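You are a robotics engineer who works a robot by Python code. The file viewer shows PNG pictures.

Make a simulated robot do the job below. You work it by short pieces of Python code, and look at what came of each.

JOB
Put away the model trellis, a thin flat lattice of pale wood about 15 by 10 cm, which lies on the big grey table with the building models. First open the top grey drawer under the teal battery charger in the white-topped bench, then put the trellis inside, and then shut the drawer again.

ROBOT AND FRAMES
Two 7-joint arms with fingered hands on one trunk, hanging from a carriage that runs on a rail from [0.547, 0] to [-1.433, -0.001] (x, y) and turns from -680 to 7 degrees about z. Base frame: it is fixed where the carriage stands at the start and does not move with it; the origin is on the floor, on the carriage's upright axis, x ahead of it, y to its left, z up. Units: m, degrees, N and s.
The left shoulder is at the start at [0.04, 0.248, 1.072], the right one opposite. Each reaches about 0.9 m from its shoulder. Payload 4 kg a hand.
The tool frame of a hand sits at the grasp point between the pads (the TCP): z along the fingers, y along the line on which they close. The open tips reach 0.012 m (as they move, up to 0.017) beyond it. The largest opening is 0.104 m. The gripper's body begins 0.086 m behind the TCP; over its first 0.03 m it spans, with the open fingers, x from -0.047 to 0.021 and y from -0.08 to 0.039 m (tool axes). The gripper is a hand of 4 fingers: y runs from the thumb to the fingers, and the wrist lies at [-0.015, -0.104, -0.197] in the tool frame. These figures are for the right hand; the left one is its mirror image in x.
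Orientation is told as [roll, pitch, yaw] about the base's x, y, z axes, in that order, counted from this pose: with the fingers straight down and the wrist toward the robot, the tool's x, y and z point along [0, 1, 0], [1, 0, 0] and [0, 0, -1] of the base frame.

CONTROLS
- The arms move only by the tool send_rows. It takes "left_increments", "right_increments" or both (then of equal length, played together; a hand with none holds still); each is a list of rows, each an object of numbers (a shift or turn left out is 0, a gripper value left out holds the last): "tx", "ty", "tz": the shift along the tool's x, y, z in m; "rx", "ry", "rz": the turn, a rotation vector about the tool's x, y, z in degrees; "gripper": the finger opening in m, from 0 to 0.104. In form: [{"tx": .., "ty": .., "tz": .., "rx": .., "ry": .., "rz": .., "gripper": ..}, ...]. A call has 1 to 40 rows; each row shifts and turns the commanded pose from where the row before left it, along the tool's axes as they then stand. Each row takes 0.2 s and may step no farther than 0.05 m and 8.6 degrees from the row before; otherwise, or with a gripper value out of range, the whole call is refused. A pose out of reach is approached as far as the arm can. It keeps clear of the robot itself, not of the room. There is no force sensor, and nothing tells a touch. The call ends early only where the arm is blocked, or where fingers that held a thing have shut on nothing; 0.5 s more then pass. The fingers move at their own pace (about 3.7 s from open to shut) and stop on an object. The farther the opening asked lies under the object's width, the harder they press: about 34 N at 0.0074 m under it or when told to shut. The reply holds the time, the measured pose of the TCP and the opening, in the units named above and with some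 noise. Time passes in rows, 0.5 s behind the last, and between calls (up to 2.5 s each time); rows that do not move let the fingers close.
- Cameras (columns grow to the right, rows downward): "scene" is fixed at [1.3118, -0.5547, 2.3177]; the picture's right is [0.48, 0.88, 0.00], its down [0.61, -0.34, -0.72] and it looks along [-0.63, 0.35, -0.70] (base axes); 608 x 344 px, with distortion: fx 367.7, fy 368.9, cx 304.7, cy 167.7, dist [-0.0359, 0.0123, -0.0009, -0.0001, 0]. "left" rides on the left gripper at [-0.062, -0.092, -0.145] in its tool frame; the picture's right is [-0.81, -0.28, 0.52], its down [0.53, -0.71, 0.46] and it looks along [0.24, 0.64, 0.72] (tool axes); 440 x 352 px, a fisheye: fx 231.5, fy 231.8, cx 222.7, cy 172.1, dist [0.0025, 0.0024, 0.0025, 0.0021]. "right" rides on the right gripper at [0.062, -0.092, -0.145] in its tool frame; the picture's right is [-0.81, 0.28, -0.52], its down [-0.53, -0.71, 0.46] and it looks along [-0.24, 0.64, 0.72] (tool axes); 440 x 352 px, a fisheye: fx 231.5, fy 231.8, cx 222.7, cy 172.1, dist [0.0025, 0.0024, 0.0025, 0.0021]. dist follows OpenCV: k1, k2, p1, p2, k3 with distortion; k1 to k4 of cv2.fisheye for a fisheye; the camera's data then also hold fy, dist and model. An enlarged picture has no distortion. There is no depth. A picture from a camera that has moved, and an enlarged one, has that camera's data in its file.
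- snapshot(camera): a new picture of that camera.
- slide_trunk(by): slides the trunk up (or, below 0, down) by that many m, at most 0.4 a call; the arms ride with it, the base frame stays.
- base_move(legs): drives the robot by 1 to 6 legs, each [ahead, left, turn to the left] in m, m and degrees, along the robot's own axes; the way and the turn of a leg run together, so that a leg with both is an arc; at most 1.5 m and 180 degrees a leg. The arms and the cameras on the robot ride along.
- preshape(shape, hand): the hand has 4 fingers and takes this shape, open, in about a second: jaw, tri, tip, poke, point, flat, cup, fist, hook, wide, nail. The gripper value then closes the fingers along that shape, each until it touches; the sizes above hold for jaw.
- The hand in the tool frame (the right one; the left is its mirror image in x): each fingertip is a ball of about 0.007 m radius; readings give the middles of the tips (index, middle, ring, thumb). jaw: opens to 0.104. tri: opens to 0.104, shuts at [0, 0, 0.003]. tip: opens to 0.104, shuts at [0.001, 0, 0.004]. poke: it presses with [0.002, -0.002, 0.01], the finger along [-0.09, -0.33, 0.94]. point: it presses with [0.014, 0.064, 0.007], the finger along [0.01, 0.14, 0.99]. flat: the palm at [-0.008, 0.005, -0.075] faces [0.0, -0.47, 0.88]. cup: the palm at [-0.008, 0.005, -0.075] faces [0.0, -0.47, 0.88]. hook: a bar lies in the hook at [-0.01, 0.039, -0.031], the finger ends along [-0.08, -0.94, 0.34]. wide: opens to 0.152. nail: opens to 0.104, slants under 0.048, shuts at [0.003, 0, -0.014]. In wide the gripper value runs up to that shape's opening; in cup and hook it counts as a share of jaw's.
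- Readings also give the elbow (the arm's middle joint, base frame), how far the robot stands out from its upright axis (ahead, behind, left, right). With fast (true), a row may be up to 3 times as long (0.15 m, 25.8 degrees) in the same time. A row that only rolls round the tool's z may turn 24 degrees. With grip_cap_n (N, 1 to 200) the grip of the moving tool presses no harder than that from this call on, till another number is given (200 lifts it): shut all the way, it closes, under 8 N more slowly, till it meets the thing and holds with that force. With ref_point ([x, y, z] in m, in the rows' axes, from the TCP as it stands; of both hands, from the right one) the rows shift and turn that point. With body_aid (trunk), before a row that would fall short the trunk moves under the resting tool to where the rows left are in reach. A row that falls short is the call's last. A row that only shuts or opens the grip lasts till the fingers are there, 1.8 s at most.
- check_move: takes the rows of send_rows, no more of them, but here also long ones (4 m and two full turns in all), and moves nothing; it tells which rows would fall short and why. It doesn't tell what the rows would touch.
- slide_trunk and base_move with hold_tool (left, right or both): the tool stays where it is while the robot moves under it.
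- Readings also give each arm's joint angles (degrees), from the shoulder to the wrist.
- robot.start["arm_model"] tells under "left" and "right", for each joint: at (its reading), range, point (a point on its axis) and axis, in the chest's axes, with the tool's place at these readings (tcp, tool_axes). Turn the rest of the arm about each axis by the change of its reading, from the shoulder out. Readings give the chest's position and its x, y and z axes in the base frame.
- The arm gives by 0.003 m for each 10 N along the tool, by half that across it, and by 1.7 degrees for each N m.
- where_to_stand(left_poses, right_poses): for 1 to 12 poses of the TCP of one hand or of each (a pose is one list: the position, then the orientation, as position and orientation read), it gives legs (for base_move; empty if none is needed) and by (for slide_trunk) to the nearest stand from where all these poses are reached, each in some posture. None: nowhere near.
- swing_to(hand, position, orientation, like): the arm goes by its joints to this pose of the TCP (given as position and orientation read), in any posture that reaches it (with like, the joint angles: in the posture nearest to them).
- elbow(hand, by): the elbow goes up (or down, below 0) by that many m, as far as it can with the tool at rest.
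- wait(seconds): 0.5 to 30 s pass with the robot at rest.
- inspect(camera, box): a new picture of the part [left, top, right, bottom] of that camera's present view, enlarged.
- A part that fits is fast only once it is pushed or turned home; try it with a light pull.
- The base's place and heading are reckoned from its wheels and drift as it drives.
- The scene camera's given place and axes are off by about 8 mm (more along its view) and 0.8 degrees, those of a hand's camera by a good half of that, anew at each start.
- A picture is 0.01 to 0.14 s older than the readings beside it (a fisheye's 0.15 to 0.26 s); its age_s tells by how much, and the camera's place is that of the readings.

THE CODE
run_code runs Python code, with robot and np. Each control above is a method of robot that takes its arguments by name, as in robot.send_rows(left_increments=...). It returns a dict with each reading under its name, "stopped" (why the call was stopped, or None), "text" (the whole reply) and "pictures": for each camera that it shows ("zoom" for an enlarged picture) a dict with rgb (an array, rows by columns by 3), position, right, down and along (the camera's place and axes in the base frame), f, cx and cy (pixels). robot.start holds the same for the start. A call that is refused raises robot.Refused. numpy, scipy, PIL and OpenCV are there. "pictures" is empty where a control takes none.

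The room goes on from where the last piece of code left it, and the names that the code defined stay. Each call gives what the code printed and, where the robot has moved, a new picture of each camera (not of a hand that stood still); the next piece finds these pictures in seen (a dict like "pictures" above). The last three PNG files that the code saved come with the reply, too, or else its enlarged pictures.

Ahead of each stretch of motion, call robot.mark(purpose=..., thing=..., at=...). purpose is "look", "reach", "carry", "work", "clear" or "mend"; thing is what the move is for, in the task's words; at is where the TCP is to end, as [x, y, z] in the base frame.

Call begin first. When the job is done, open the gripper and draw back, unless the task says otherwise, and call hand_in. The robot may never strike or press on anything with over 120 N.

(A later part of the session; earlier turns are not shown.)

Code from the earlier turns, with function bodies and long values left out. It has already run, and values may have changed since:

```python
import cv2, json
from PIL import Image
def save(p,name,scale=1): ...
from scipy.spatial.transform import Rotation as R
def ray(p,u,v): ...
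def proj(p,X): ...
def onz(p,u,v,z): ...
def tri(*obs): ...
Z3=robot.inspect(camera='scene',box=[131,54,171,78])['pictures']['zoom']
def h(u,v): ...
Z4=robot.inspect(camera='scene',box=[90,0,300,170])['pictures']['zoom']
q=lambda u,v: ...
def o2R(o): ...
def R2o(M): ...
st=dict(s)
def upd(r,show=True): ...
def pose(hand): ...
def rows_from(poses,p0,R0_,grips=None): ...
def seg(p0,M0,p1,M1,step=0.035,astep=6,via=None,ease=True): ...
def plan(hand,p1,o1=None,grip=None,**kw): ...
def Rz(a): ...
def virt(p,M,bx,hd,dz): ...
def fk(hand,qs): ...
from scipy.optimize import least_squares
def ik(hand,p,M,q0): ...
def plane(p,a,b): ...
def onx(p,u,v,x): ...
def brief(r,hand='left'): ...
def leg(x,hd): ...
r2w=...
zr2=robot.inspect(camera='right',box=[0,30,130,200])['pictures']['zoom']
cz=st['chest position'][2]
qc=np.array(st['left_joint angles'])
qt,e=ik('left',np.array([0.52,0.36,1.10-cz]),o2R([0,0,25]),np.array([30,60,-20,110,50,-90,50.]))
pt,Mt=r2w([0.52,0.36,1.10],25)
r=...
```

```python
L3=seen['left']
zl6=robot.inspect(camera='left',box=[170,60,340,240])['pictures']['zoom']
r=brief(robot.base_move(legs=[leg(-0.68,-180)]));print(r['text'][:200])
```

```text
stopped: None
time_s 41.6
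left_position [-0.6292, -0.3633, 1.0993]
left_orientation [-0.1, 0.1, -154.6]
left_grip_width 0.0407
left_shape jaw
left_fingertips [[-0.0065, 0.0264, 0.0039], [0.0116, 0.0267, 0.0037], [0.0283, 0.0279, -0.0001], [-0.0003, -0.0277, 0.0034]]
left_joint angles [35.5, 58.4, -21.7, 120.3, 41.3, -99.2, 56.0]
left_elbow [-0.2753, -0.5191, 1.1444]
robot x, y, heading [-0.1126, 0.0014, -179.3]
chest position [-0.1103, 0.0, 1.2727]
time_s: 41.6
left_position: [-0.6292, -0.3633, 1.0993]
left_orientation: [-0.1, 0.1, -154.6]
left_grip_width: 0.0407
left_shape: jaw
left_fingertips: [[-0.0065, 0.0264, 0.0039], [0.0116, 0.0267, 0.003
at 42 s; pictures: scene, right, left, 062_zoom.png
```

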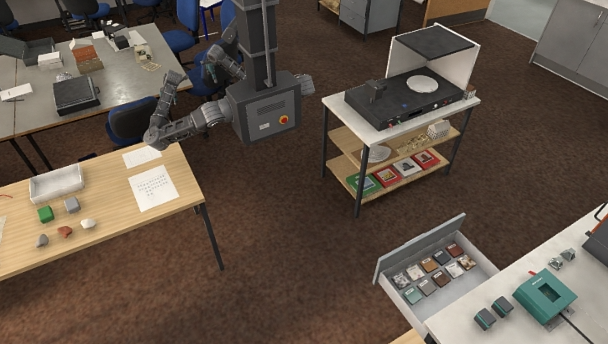

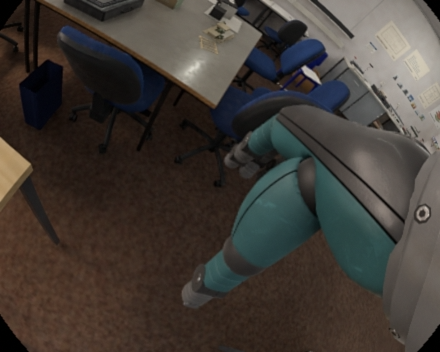

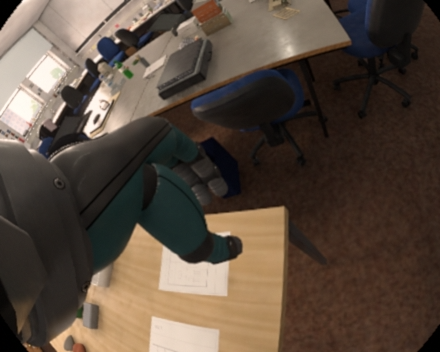

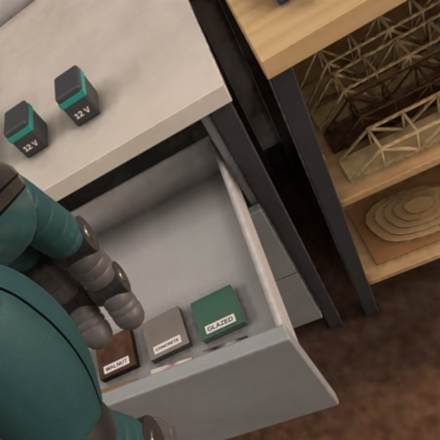

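```python
L4=seen['left'];R4=seen['right']
zr4=robot.inspect(camera='right',box=[170,0,330,150])['pictures']['zoom'];save(zr4,'a.png',2)
zr5=robot.inspect(camera='right',box=[40,0,200,160])['pictures']['zoom'];save(zr5,'b.png',2)
zl7=robot.inspect(camera='left',box=[180,0,440,180])['pictures']['zoom'];save(zl7,'c.png',2)
```

```text
at 42 s; pictures: a.png, b.png, c.png
```

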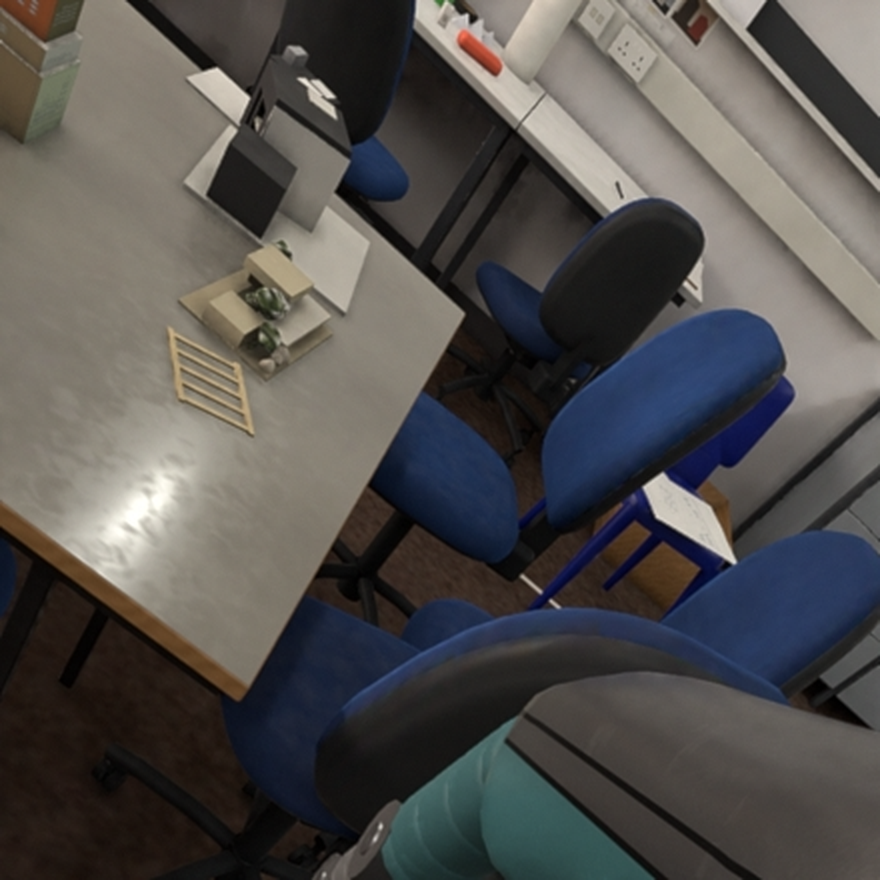

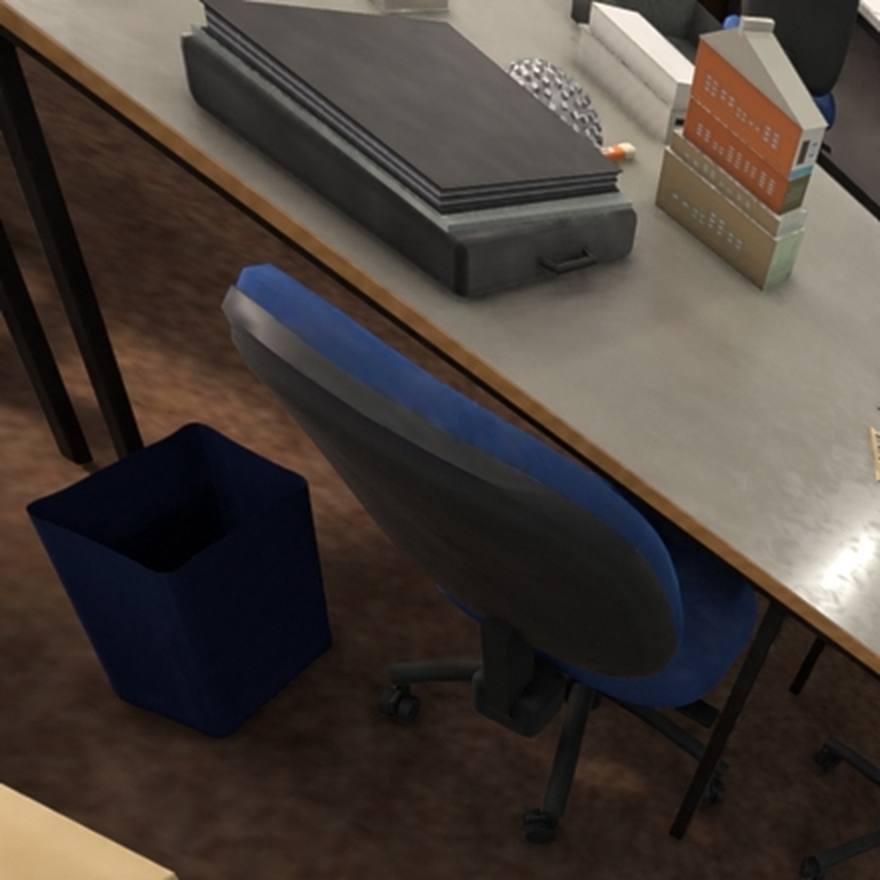

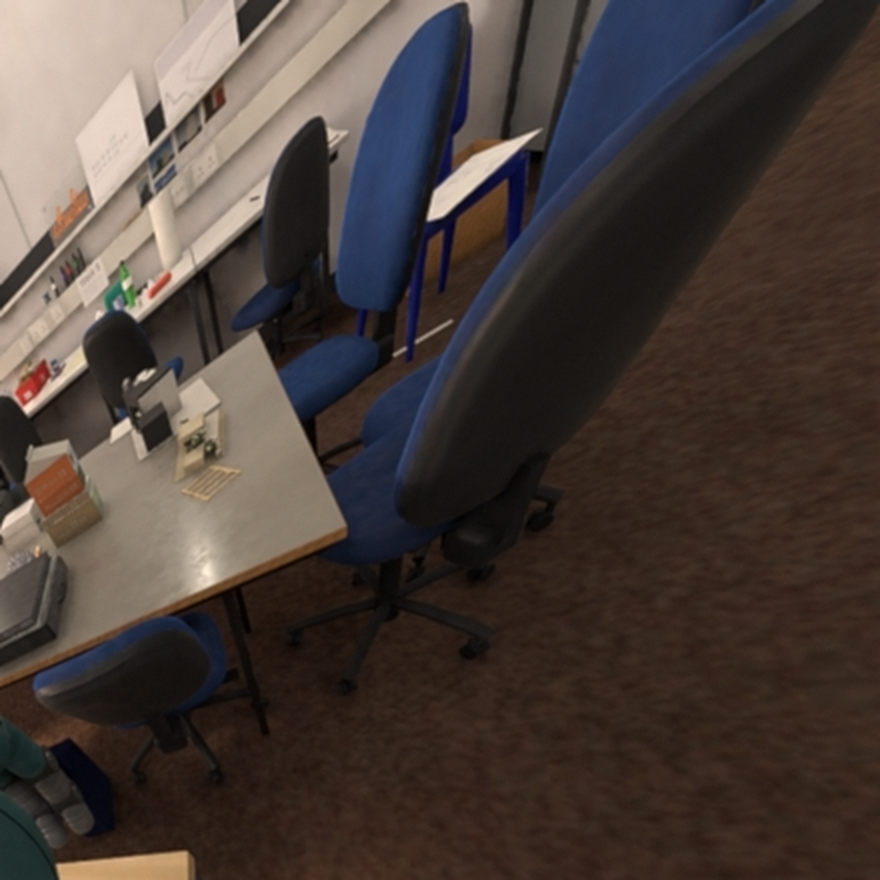

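```python
print('table corner',tri((Z4,*q(755,436)),(zr4,*h(248,686)),(zl7,*h(346,527))))
print('far corner',tri((Z4,*q(555,119)),(zr4,*h(464,313)),(zl7,*h(257,331))))
TS={'A':(314,367),'B':(586,223),'C':(916,351),'D':(647,499)}
for k,b in {'A':(167,327),'B':(241,365),'C':(254,433),'D':(177,398)}.items():
    print(k,tri((Z3,*h(*TS[k])),(zr4,*h(*b))))
# chair tops: epipolar sweep
im=cv2.resize(np.ascontiguousarray(zr4['rgb']),None,fx=2,fy=2);im2=cv2.resize(np.ascontiguousarray(zl7['rgb']),None,fx=2,fy=2);im3=cv2.resize(np.ascontiguousarray(zr5['rgb']),None,fx=2,fy=2)
for z,c in ((0.9,(0,255,0)),(0.95,(0,255,255)),(1.0,(255,255,0)),(1.05,(255,128,0)),(1.1,(255,0,0))):
    for pt in [(960,187),(920,195),(870,222),(830,255),(545,494),(480,508),(400,533),(340,562)]:
        X=onz(Z4,*q(*pt),z)
        for I,P in ((im,zr4),(im2,zl7),(im3,zr5)):
            u=proj(P,X)*2
            if np.all(np.abs(u)<5000): cv2.circle(I,(int(u[0]),int(u[1])),4,c,-1)
Image.fromarray(np.hstack([im,im2])).save('a.png')
```

```text
table corner (array([-1.4037, -0.0995,  0.7184]), [0.0105, 0.0015, 0.012])
far corner (array([-2.9496, -0.094 ,  0.6724]), [0.0126, 0.0075, 0.0109])
A (array([-1.9142, -0.4088,  0.7229]), [0.0071, 0.0071])
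B (array([-1.9731, -0.3159,  0.7206]), [0.0064, 0.0064])
C (array([-1.816 , -0.2463,  0.7338]), [0.0058, 0.0058])
D (array([-1.7689, -0.3372,  0.7305]), [0.0068, 0.0068])
at 42 s; pictures: a.png
```

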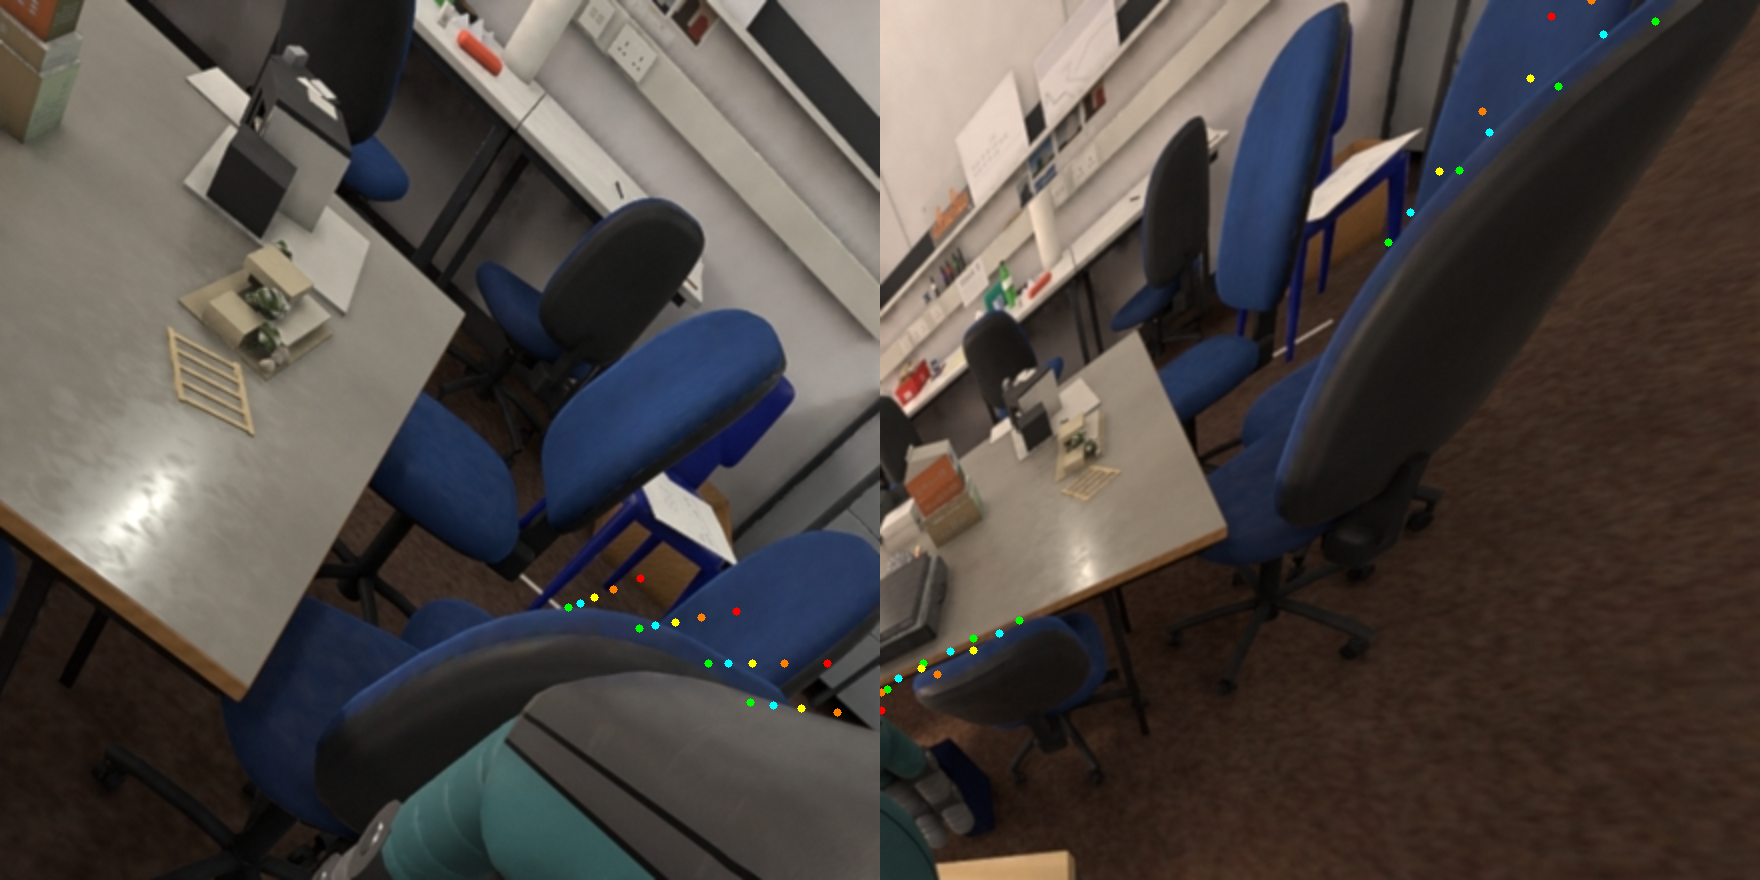

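```python
r=brief(robot.base_move(legs=[[1.16,0,0]]))
if r['stopped'] is None:
    r=brief(robot.preshape(shape='nail',hand='left'))
```

```text
stopped: None
time_s 47.8
left_position [-1.7857, -0.3665, 1.1009]
left_orientation [-0.2, 0.1, -154.4]
left_grip_width 0.0407
left_shape jaw
left_fingertips [[-0.0065, 0.0264, 0.0039], [0.0116, 0.0267, 0.0037], [0.0283, 0.0279, -0.0001], [-0.0003, -0.0277, 0.0034]]
left_joint angles [35.5, 58.4, -21.7, 120.3, 41.3, -99.2, 56.0]
left_elbow [-1.4264, -0.5198, 1.1416]
robot x, y, heading [-1.2681, -0.0013, -179.2]
chest position [-1.2682, -0.0, 1.2716]
stopped: None
time_s 48.7
left_position [-1.7858, -0.3668, 1.101]
left_orientation [-0.2, 0.1, -154.4]
left_grip_width 0.0976
left_shape nail
left_fingertips [[-0.0016, 0.0573, 0.0024], [0.0094, -0.0043, -0.0463], [0.0246, -0.0077, -0.0524], [-0.0005, -0.0597, 0.0022]]
left_joint angles [35.5, 58.4, -21.7, 120.3, 41.3, -99.2, 56.0]
left_elbow [-1.4264, -0.5198, 1.1416]
robot x, y, heading [-1.2682, -0.0013, -179.2]
chest position [-1.2683, -0.0002, 1.2716]
at 49 s; pictures: scene, right, left
```

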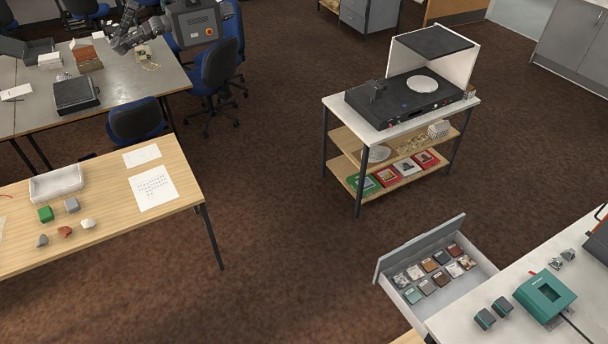

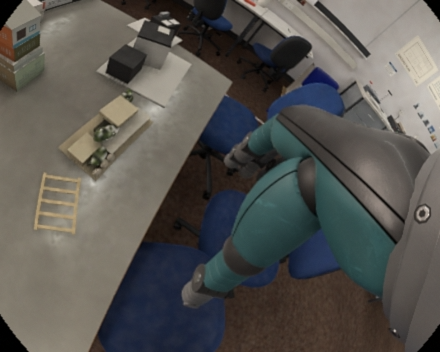

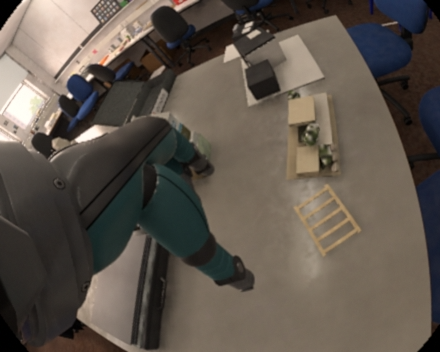

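```python
L5=seen['left'];R5=seen['right']
zl8=robot.inspect(camera='left',box=[285,177,369,261])['pictures']['zoom'];save(zl8,'a.png',2)
zr8=robot.inspect(camera='right',box=[20,166,96,242])['pictures']['zoom'];save(zr8,'b.png',2)
```

```text
at 49 s; pictures: a.png, b.png
```

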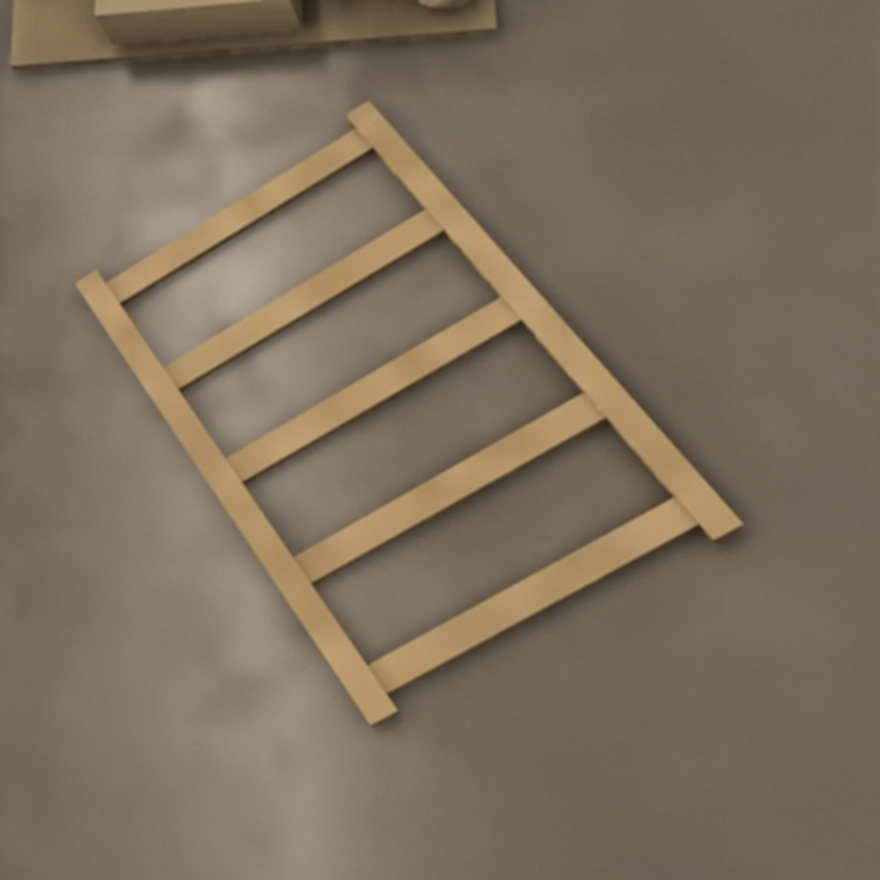

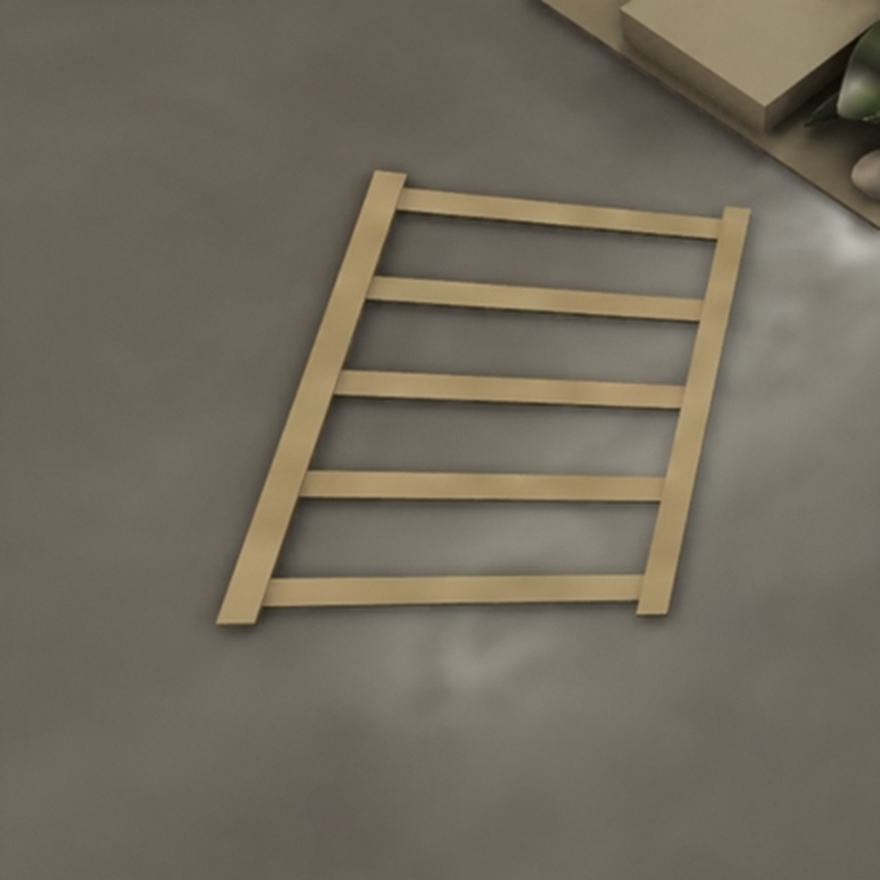

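```python
TL={'A':(75,283),'B':(368,100),'C':(744,523),'D':(373,725),'Ai':(96,270),'Bi':(346,114),'Ci':(714,539),'Di':(398,711)}
TR={'A':(375,170),'B':(751,208),'C':(667,614),'D':(216,624),'Ai':(407,173),'Bi':(724,206),'Ci':(636,615),'Di':(255,623)}
T3={}
for k in TL:
    T3[k],e=tri((zl8,*h(*TL[k])),(zr8,*h(*TR[k])));print(k,T3[k],e)
n=np.linalg.norm
print('w',n(T3['A']-T3['B']),n(T3['C']-T3['D']),'l',n(T3['A']-T3['D']),n(T3['B']-T3['C']),'rail',n(T3['D']-T3['Di']))
zt=np.mean([v[2] for v in T3.values()])
for P,T in ((zl8,TL),(zr8,TR)):
    X={k:onz(P,*h(*T[k]),zt) for k in 'ABCD'};c=np.mean(list(X.values()),0);ax=X['A']+X['B']-X['C']-X['D'];print(c,np.degrees(np.arctan2(ax[1],ax[0])))
ax/=n(ax)
print([round(float((onz(zr8,*h(u,v),zt)-c)@ax),4) for u,v in [(403,187),(396,209),(373,275),(365,299),(341,369),(333,395),(308,470),(298,497),(271,579),(261,607)]])
print('house board',tri((zl8,*h(497,28)),(zr4,*h(267,379)),(Z3,*h(694,169))))
```

```text
A [-1.9285 -0.4075  0.7227] [0.0028, 0.0028]
B [-1.9842 -0.3206  0.7081] [0.0027, 0.0027]
C [-1.8542 -0.2488  0.7048] [0.0047, 0.0047]
D [-1.8017 -0.3382  0.7188] [0.0047, 0.0047]
Ai [-1.9331 -0.4016  0.7202] [0.0028, 0.0028]
Bi [-1.9785 -0.3266  0.7122] [0.0029, 0.0029]
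Ci [-1.85   -0.2558  0.706 ] [0.0048, 0.0048]
Di [-1.8059 -0.3324  0.7147] [0.0047, 0.0047]
w 0.10429280019386644 0.1046655616568391 l 0.14459387210968075 0.14855204321015825 rail 0.00821423077769409
[-1.8957 -0.331   0.7134] -151.08407517167603
[-1.8885 -0.3278  0.7134] -151.18756751974433
[0.0694, 0.0611, 0.0367, 0.0281, 0.004, -0.0047, -0.0289, -0.0373, -0.062, -0.0701]
house board (array([-1.9997, -0.281 ,  0.7175]), [0.003, 0.0064, 0.0076])
at 49 s; pictures: none, as the robot has not moved
```

```python
robot.mark(purpose='reach',thing='model trellis',at=[-1.892,-0.329,0.71])
rows=plan('left',[-1.89,-0.329,0.80],[0,0,-151.1],grip=0.018,step=0.035,via=[[-1.89,-0.329,0.98]])
c=robot.check_move(left_increments=rows+[dict(tz=0.12)]);print(c['text'])
if 'every row' in c['text']:
    r=brief(robot.send_rows(left_increments=rows+[{}]))
    L6=robot.snapshot(camera='left')['pictures']['left']
    save(L6,'a.png',2)
    Z8=robot.inspect(camera='scene',box=[121,40,181,76])['pictures']['zoom'];save(Z8,'b.png',2)
```

```text
every row is in reach
left fingertips at the last pose, as now bent (base frame): [[-1.94, -0.357, 0.676], [-1.881, -0.335, 0.725], [-1.87, -0.347, 0.731], [-1.837, -0.301, 0.677]]
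stopped: None
time_s 51.9
left_position [-1.889, -0.3291, 0.7979]
left_orientation [-0.1, -0.1, -150.9]
left_grip_width 0.0183
left_shape nail
left_fingertips [[-0.0029, 0.0161, -0.0138], [0.0098, -0.0041, -0.0471], [0.025, -0.0066, -0.0553], [-0.0037, -0.0165, -0.0147]]
left_joint angles [30.5, 34.2, -41.2, 79.1, 12.3, -65.5, 62.0]
left_elbow [-1.4658, -0.417, 1.0444]
robot x, y, heading [-1.2682, -0.0013, -179.2]
chest position [-1.2682, -0.0006, 1.2717]
at 52 s; pictures: scene, left, a.png, b.png
```

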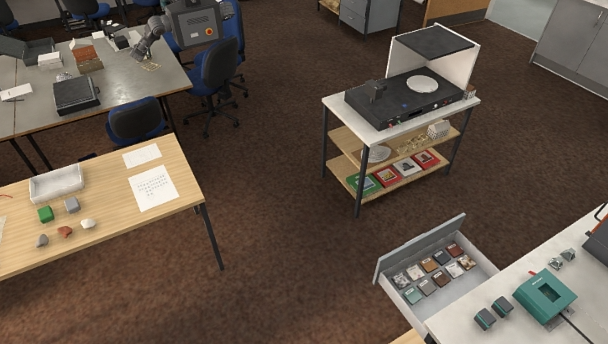

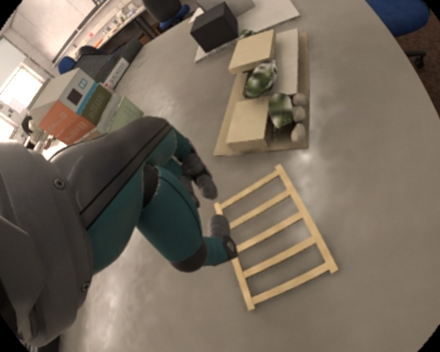

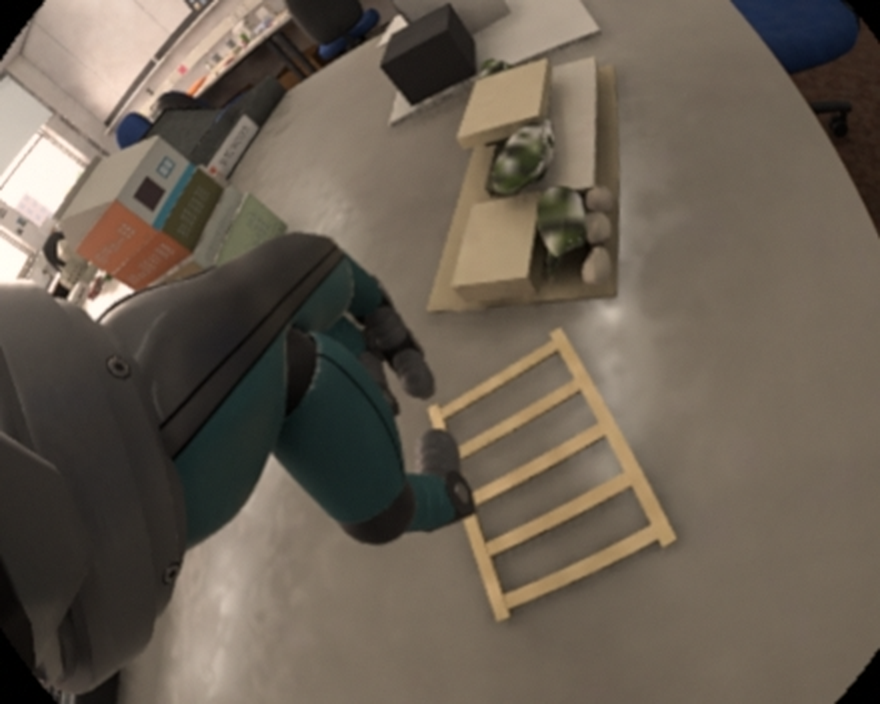

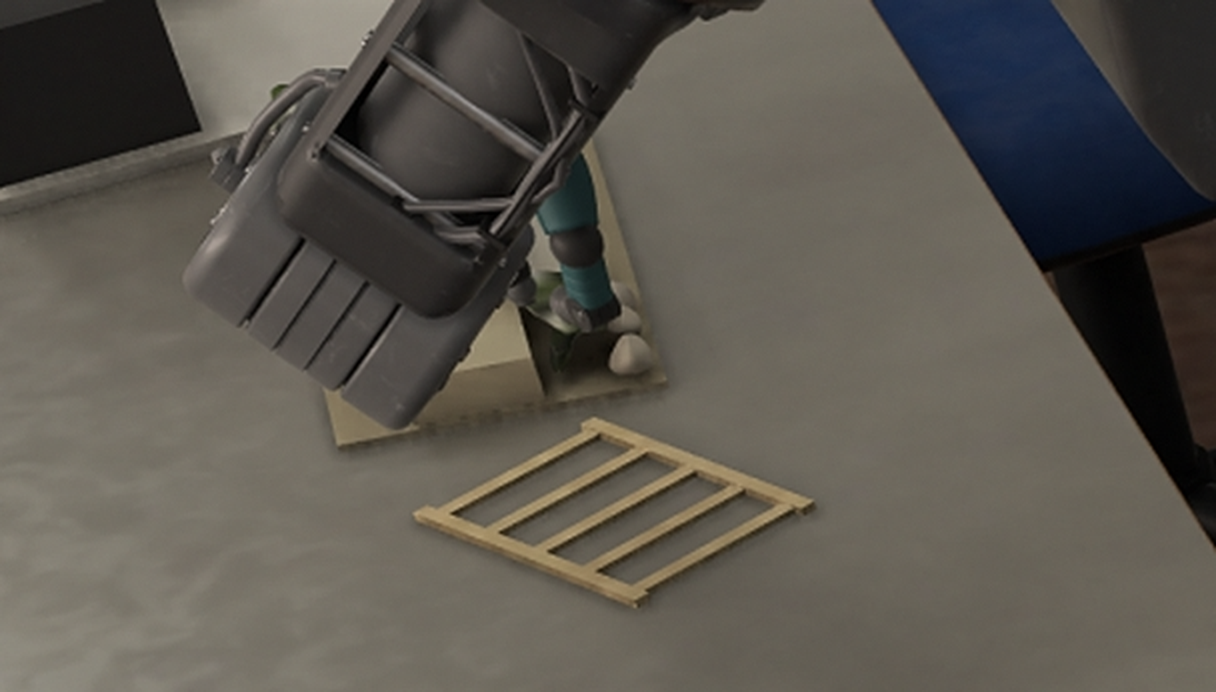

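```python
zl9=robot.inspect(camera='left',box=[190,155,350,315])['pictures']['zoom'];save(zl9,'a.png',2)
zl10=robot.inspect(camera='left',box=[160,150,280,270])['pictures']['zoom'];save(zl10,'b.png',2)
R6=robot.snapshot(camera='right')['pictures']['right']
zr9=robot.inspect(camera='right',box=[0,150,100,250])['pictures']['zoom'];save(zr9,'c.png',2)
```

```text
at 52 s; pictures: a.png, b.png, c.png
```

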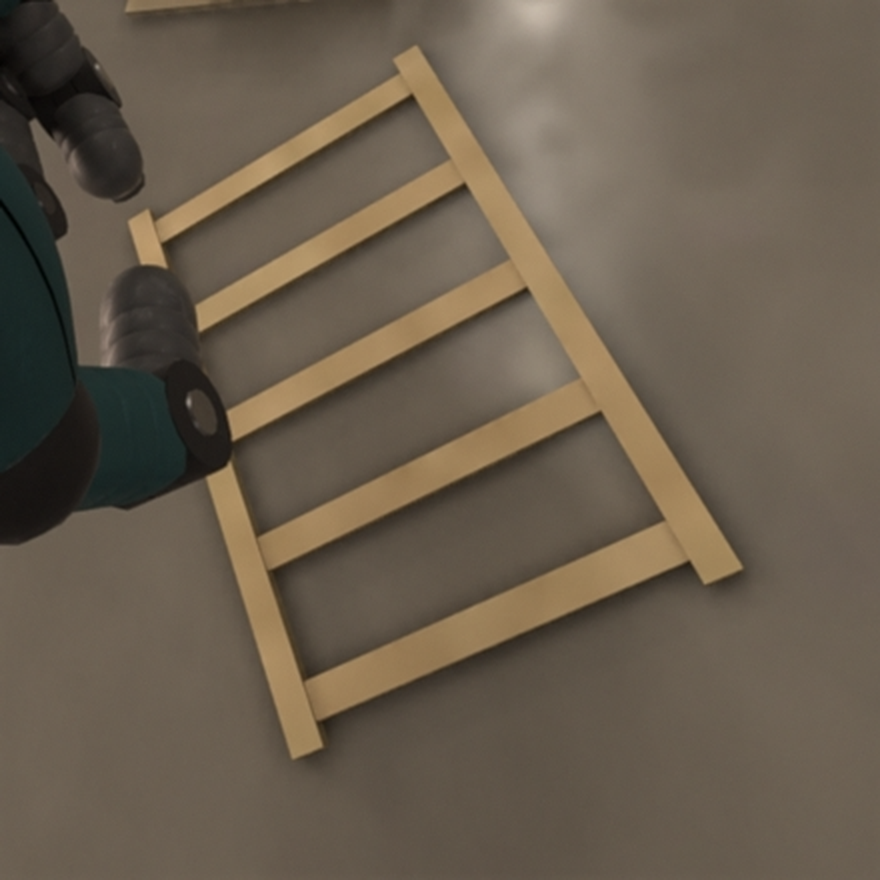

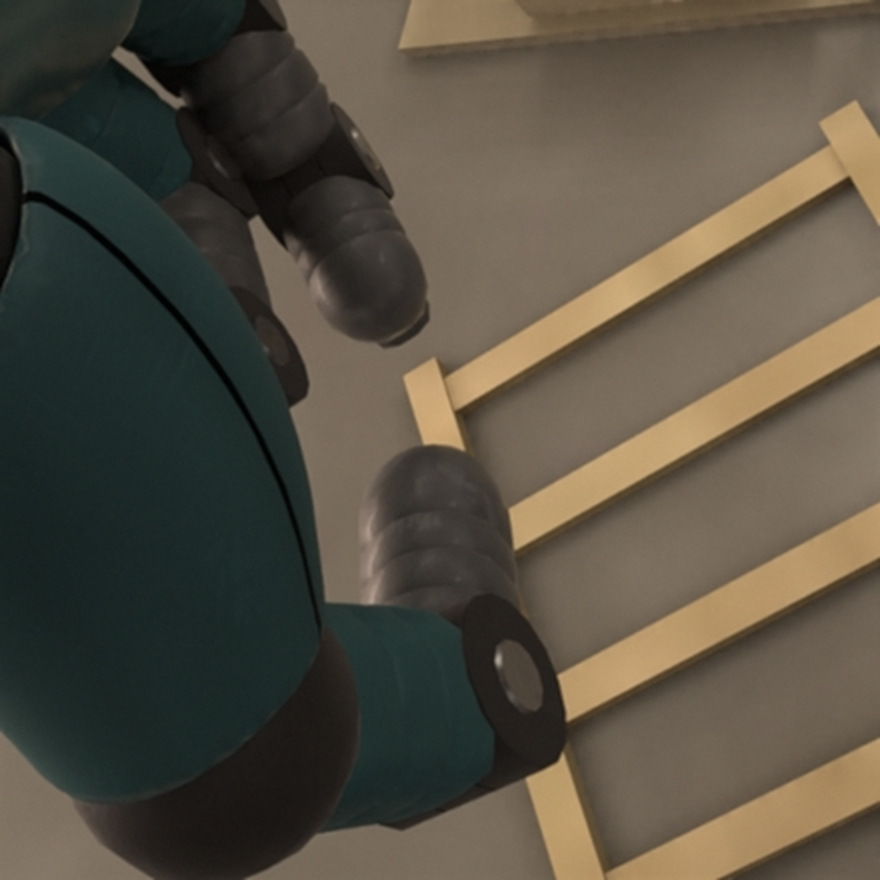

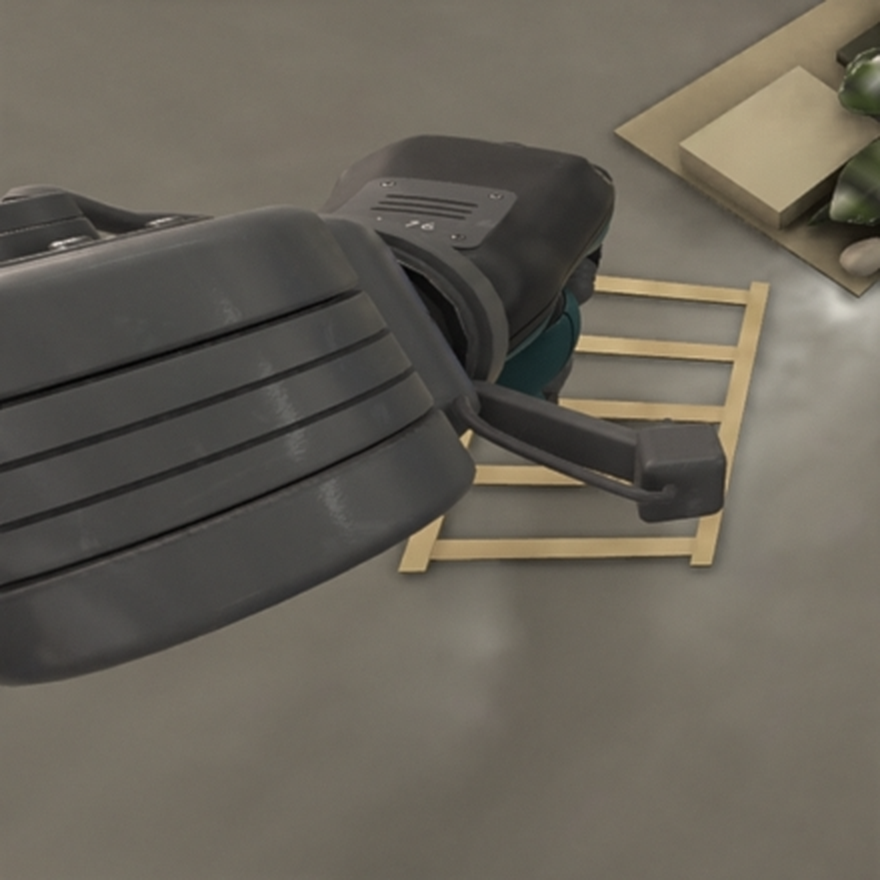

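```python
TL2={'A':(127,220),'B':(417,45),'C':(744,569),'D':(292,759),'Ai':(149,208),'Bi':(393,59),'Ci':(704,585),'Di':(324,746)}
for k in TL: print(k,tri((zl8,*h(*TL[k])),(zl9,*h(*TL2[k]))))
p6,M6=pose('left');tips6=np.array(st['left_fingertips'])
for t in tips6[[0,3]]: print(proj(zl10,p6+M6@t)*2+.5,proj(Z8,p6+M6@t)*2+.5)
# along-ray candidates for the thumb hinge cap
o,d=ray(zl10,*h(518,675))
for t in np.arange(0.135,0.16,0.004):
    X=o+d*t;print(M6.T@(X-p6),proj(Z8,X)*2+.5)
Z9=robot.inspect(camera='scene',box=[139,48,163,62])['pictures']['zoom'];save(Z9,'b.png',2)
zl11=robot.inspect(camera='left',box=[228,262,288,318])['pictures']['zoom'];save(zl11,'a.png',2)
Z10=robot.inspect(camera='scene',box=[139,59,163,73])['pictures']['zoom'];save(Z10,'c.png',2)
```

```text
A (array([-1.9417, -0.4165,  0.6941]), [0.0006, 0.0006])
B (array([-1.9973, -0.3239,  0.6861]), [0.0002, 0.0002])
C (array([-1.859 , -0.2488,  0.6992]), [0.0017, 0.0017])
D (array([-1.8083, -0.342 ,  0.6974]), [0.0012, 0.0012])
Ai (array([-1.9463, -0.4101,  0.6919]), [0.0005, 0.0005])
Bi (array([-1.9923, -0.3306,  0.6881]), [0.0003, 0.0003])
Ci (array([-1.8552, -0.256 ,  0.6989]), [0.0016, 0.0016])
Di (array([-1.8121, -0.3355,  0.6953]), [0.0014, 0.0014])
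[375.7411 281.2612] [528.5426 321.4799]
[453.9486 517.8138] [578.6193 337.2954]
[-0.0126 -0.0421 -0.0318] [621.9645 308.4914]
[-0.0111 -0.0406 -0.0284] [619.2813 315.9861]
[-0.0096 -0.0391 -0.0251] [616.6016 323.471 ]
[-0.0082 -0.0376 -0.0217] [613.9254 330.9461]
[-0.0067 -0.0361 -0.0183] [611.2526 338.4115]
[-0.0052 -0.0346 -0.0149] [608.5834 345.8671]
[-0.0037 -0.0331 -0.0115] [605.9176 353.3131]
at 52 s; pictures: b.png, a.png, c.png
```

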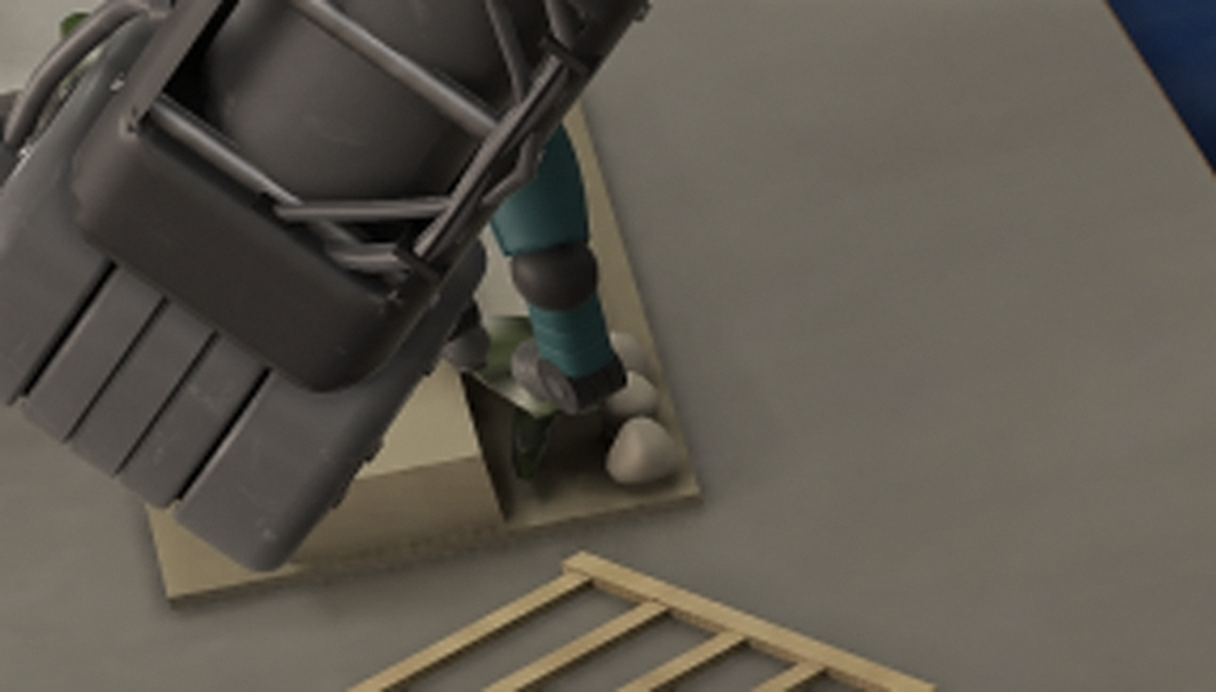

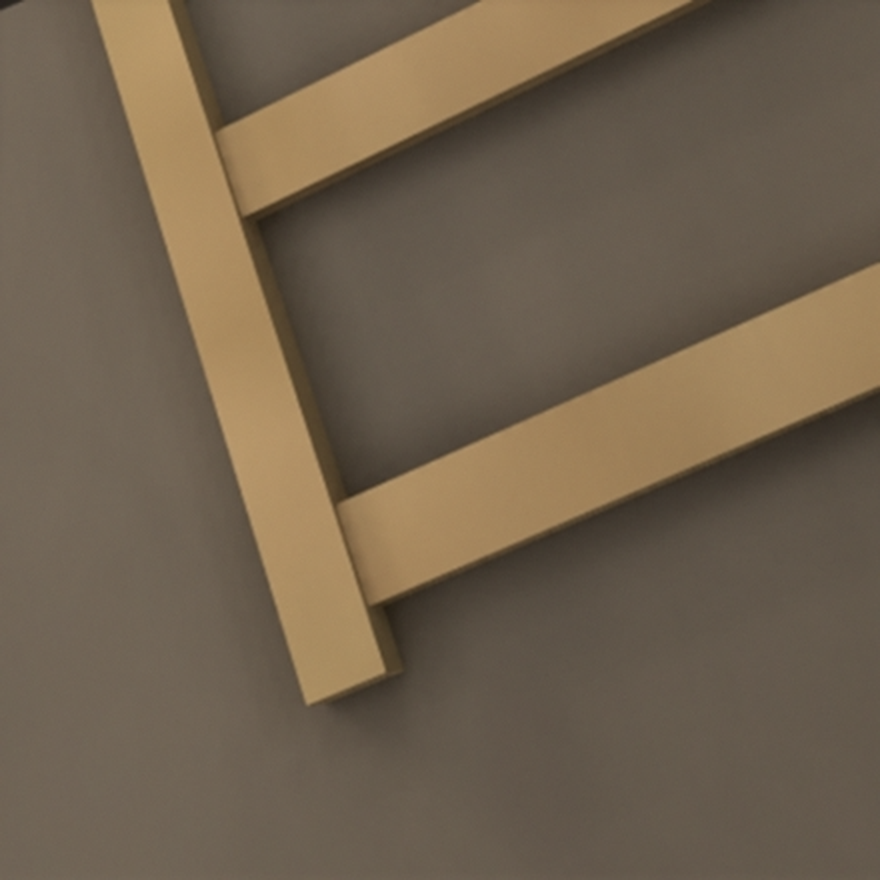

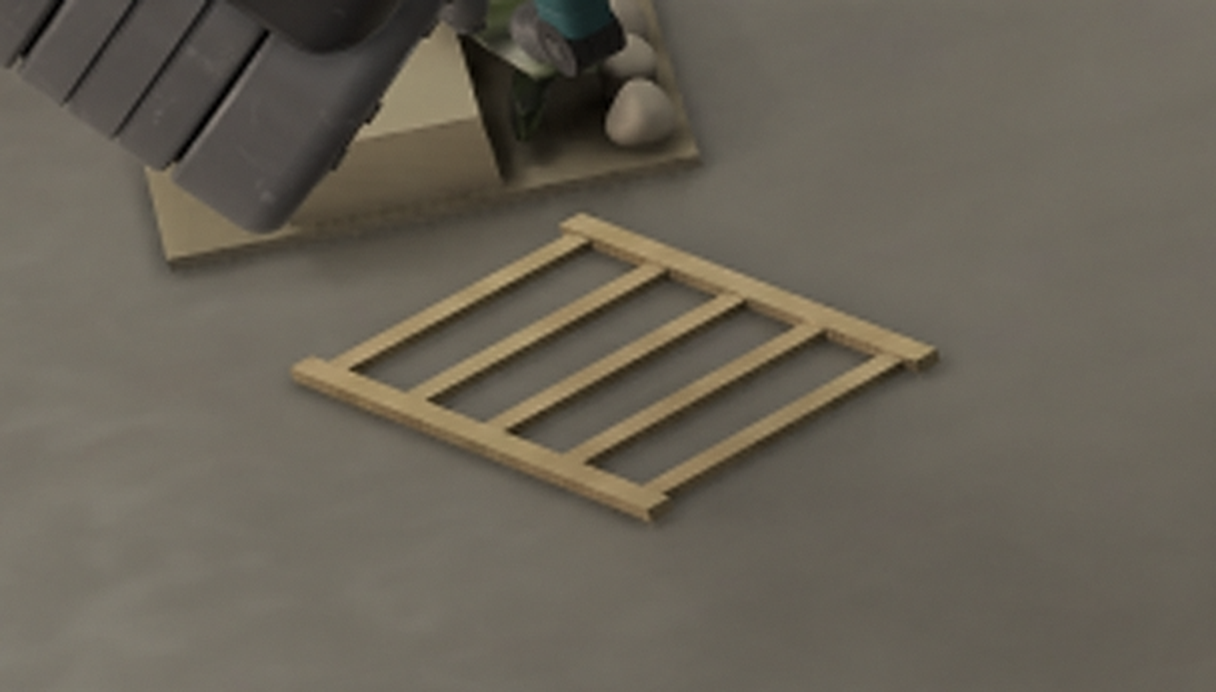

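```python
def adj(p,e):
    C=np.array([p['right'],p['down'],p['along']]).T
    C2=C@R.from_rotvec(np.radians(e[3:6])).as_matrix()
    o=dict(p);o['position']=np.array(p['position'])+C@e[:3];o['right'],o['down'],o['along']=C2.T;return o
def tpts(t):
    x,y,z,yaw,Lh,Wh,rw=t;a=Rz(yaw)@[1,0,0];b=Rz(yaw)@[0,1,0];c=np.array([x,y,z])
    return {'A':c+a*Lh+b*Wh,'B':c+a*Lh-b*Wh,'C':c-a*Lh-b*Wh,'D':c-a*Lh+b*Wh,'Ai':c+a*Lh+b*(Wh-rw),'Bi':c+a*Lh-b*(Wh-rw),'Ci':c-a*Lh-b*(Wh-rw),'Di':c-a*Lh+b*(Wh-rw)}
TS2={'A':(292,367),'B':(581,212),'C':(939,349),'D':(649,508),'Ai':(314,356),'Bi':(559,224),'Ci':(917,361),'Di':(671,497)}
views=[(zl8,TL,0,0),(zl9,TL2,0,1),(zr8,TR,1,2),(Z10,TS2,2,None)]
def tiptool(P,side=-1):
    return P
tipobs=[(zl10,0,p6+M6@tips6[0],(369,286)),(zl10,0,p6+M6@tips6[3],(436,520)),(Z9,2,p6+M6@tips6[0],(464,348)),(Z9,2,p6+M6@tips6[3],(538,366))]
def res(v):
    t=v[:7];E=v[7:25].reshape(3,6);N=v[25:].reshape(-1,6);X=tpts(t);out=[]
    for P,T,ci,ni in views:
        Q=adj(P,E[ci]+(N[ni] if ni is not None else 0))
        for k in T: out+=list((proj(Q,X[k])-h(*T[k]))/0.7)
    for P,ci,Xw,uv in tipobs:
        sig=0.0012*P['f']/n(Xw-P['position'])*(1.5 if ci==2 else 1)
        out+=list((proj(adj(P,E[ci]),Xw)-h(*uv))/sig)
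    out+=list((E[:2]/[.003,.003,.004,.35,.35,.35]).ravel())+list(E[2]/[.01,.01,.015,.7,.7,.7])+list((N/[.0006,.0006,.0006,.1,.1,.1]).ravel())
    return np.array(out)
v0=np.r_[-1.892,-0.329,0.71,-151,0.074,0.052,0.008,np.zeros(18+18)]
f=least_squares(res,v0,x_scale='jac');sd=np.sqrt(np.diag(np.linalg.inv(f.jac.T@f.jac)))
print(f.cost,f.x[:7],sd[:7]);print(f.x[7:25].reshape(3,6));print(sd[7:25].reshape(3,6))
EC=f.x[7:25].reshape(3,6);TP=f.x[:7]
Q=adj(Z10,EC[2]);X=tpts(TP)
for dz in (0.004,0.005,0.006): print(dz,proj(Q,X['D']-[0,0,dz])*2+.5,proj(Q,X['C']-[0,0,dz])*2+.5,(proj(adj(zl11,EC[0]),X['Di']-[0,0,dz])-proj(adj(zl11,EC[0]),X['Di']))*2)
```

```text
12.33532712502076 [  -1.8968   -0.3247    0.7036 -151.3171    0.075     0.053     0.0081] [0.0014 0.0009 0.0013 0.1762 0.0002 0.0002 0.0001]
[[ 0.0004 -0.0017 -0.0075 -0.0843  0.3054 -0.0345]
 [-0.0005 -0.0006  0.0081 -0.0234  0.3022 -0.0347]
 [-0.0007  0.0002 -0.0021 -0.3478 -0.0032  0.2367]]
[[0.0009 0.001  0.0016 0.1877 0.1575 0.1764]
 [0.0021 0.0023 0.0023 0.207  0.227  0.217 ]
 [0.0082 0.0069 0.0111 0.1286 0.1378 0.1612]]
0.004 [653.5271 521.6842] [941.9971 361.3349] [18.1996 -1.4604]
0.005 [654.5724 524.8576] [942.959  364.4803] [22.676  -1.8196]
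0.006 [655.6172 528.0295] [943.9205 367.6243] [27.1235 -2.1764]
at 52 s; pictures: none, as the robot has not moved
```

```python
yawT=TP[3];aT=Rz(yawT)@[1,0,0];bT=Rz(yawT)@[0,1,0]
G=TP[:3]+bT*(TP[5]-TP[6]/2)-aT*0.0165+aT*0.0033
robot.mark(purpose='reach',thing='model trellis',at=[float(G[0]),float(G[1]),0.693])
r=brief(robot.base_move(legs=[[0.08,0,0]],hold_tool='left'))
rows=plan('left',[G[0],G[1],0.725],[0,0,yawT-90],astep=8.3,via=[[G[0],G[1],0.78]])
c=robot.check_move(left_increments=rows+[dict(tz=0.04)]);print(len(rows),c['text'])
if r['stopped'] is None and 'every row' in c['text']:
    r=brief(robot.send_rows(left_increments=rows+[{}]))
    zl12=robot.inspect(camera='left',box=[140,90,360,290])['pictures']['zoom'];save(zl12,'a.png',2)
    Z11=robot.inspect(camera='scene',box=[137,57,165,73])['pictures']['zoom'];save(Z11,'b.png',2)
    zr12=robot.inspect(camera='right',box=[40,180,130,270])['pictures']['zoom'];save(zr12,'c.png',2)
```

```text
stopped: None
time_s 54.0
left_position [-1.8889, -0.3284, 0.7995]
left_orientation [-0.1, -0.1, -150.9]
left_grip_width 0.0183
left_shape nail
left_fingertips [[-0.0029, 0.0161, -0.0138], [0.0098, -0.0041, -0.0471], [0.025, -0.0066, -0.0553], [-0.0037, -0.0165, -0.0147]]
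left_joint angles [19.2, 43.8, -40.2, 97.4, 11.1, -69.5, 69.6]
left_elbow [-1.4883, -0.4605, 1.0454]
robot x, y, heading [-1.3485, 0.0002, -179.4]
chest position [-1.3488, -0.0003, 1.2726]
15 every row is in reach
left fingertips at the last pose, as now bent (base frame): [[-1.867, -0.347, 0.698], [-1.868, -0.37, 0.731], [-1.88, -0.38, 0.739], [-1.852, -0.375, 0.699]]
stopped: None
time_s 57.5
left_position [-1.8625, -0.3622, 0.7251]
left_orientation [0.1, -0.2, 118.6]
left_grip_width 0.0183
left_shape nail
left_fingertips [[-0.0029, 0.0161, -0.0138], [0.0098, -0.0041, -0.0471], [0.025, -0.0066, -0.0553], [-0.0037, -0.0165, -0.0147]]
left_joint angles [31.0, 50.1, -54.0, 65.8, 103.6, -47.1, -75.9]
left_elbow [-1.5135, -0.4843, 1.0856]
robot x, y, heading [-1.3483, 0.0002, -179.4]
chest position [-1.3487, -0.0002, 1.2734]
at 58 s; pictures: scene, right, left, a.png, b.png, c.png
```

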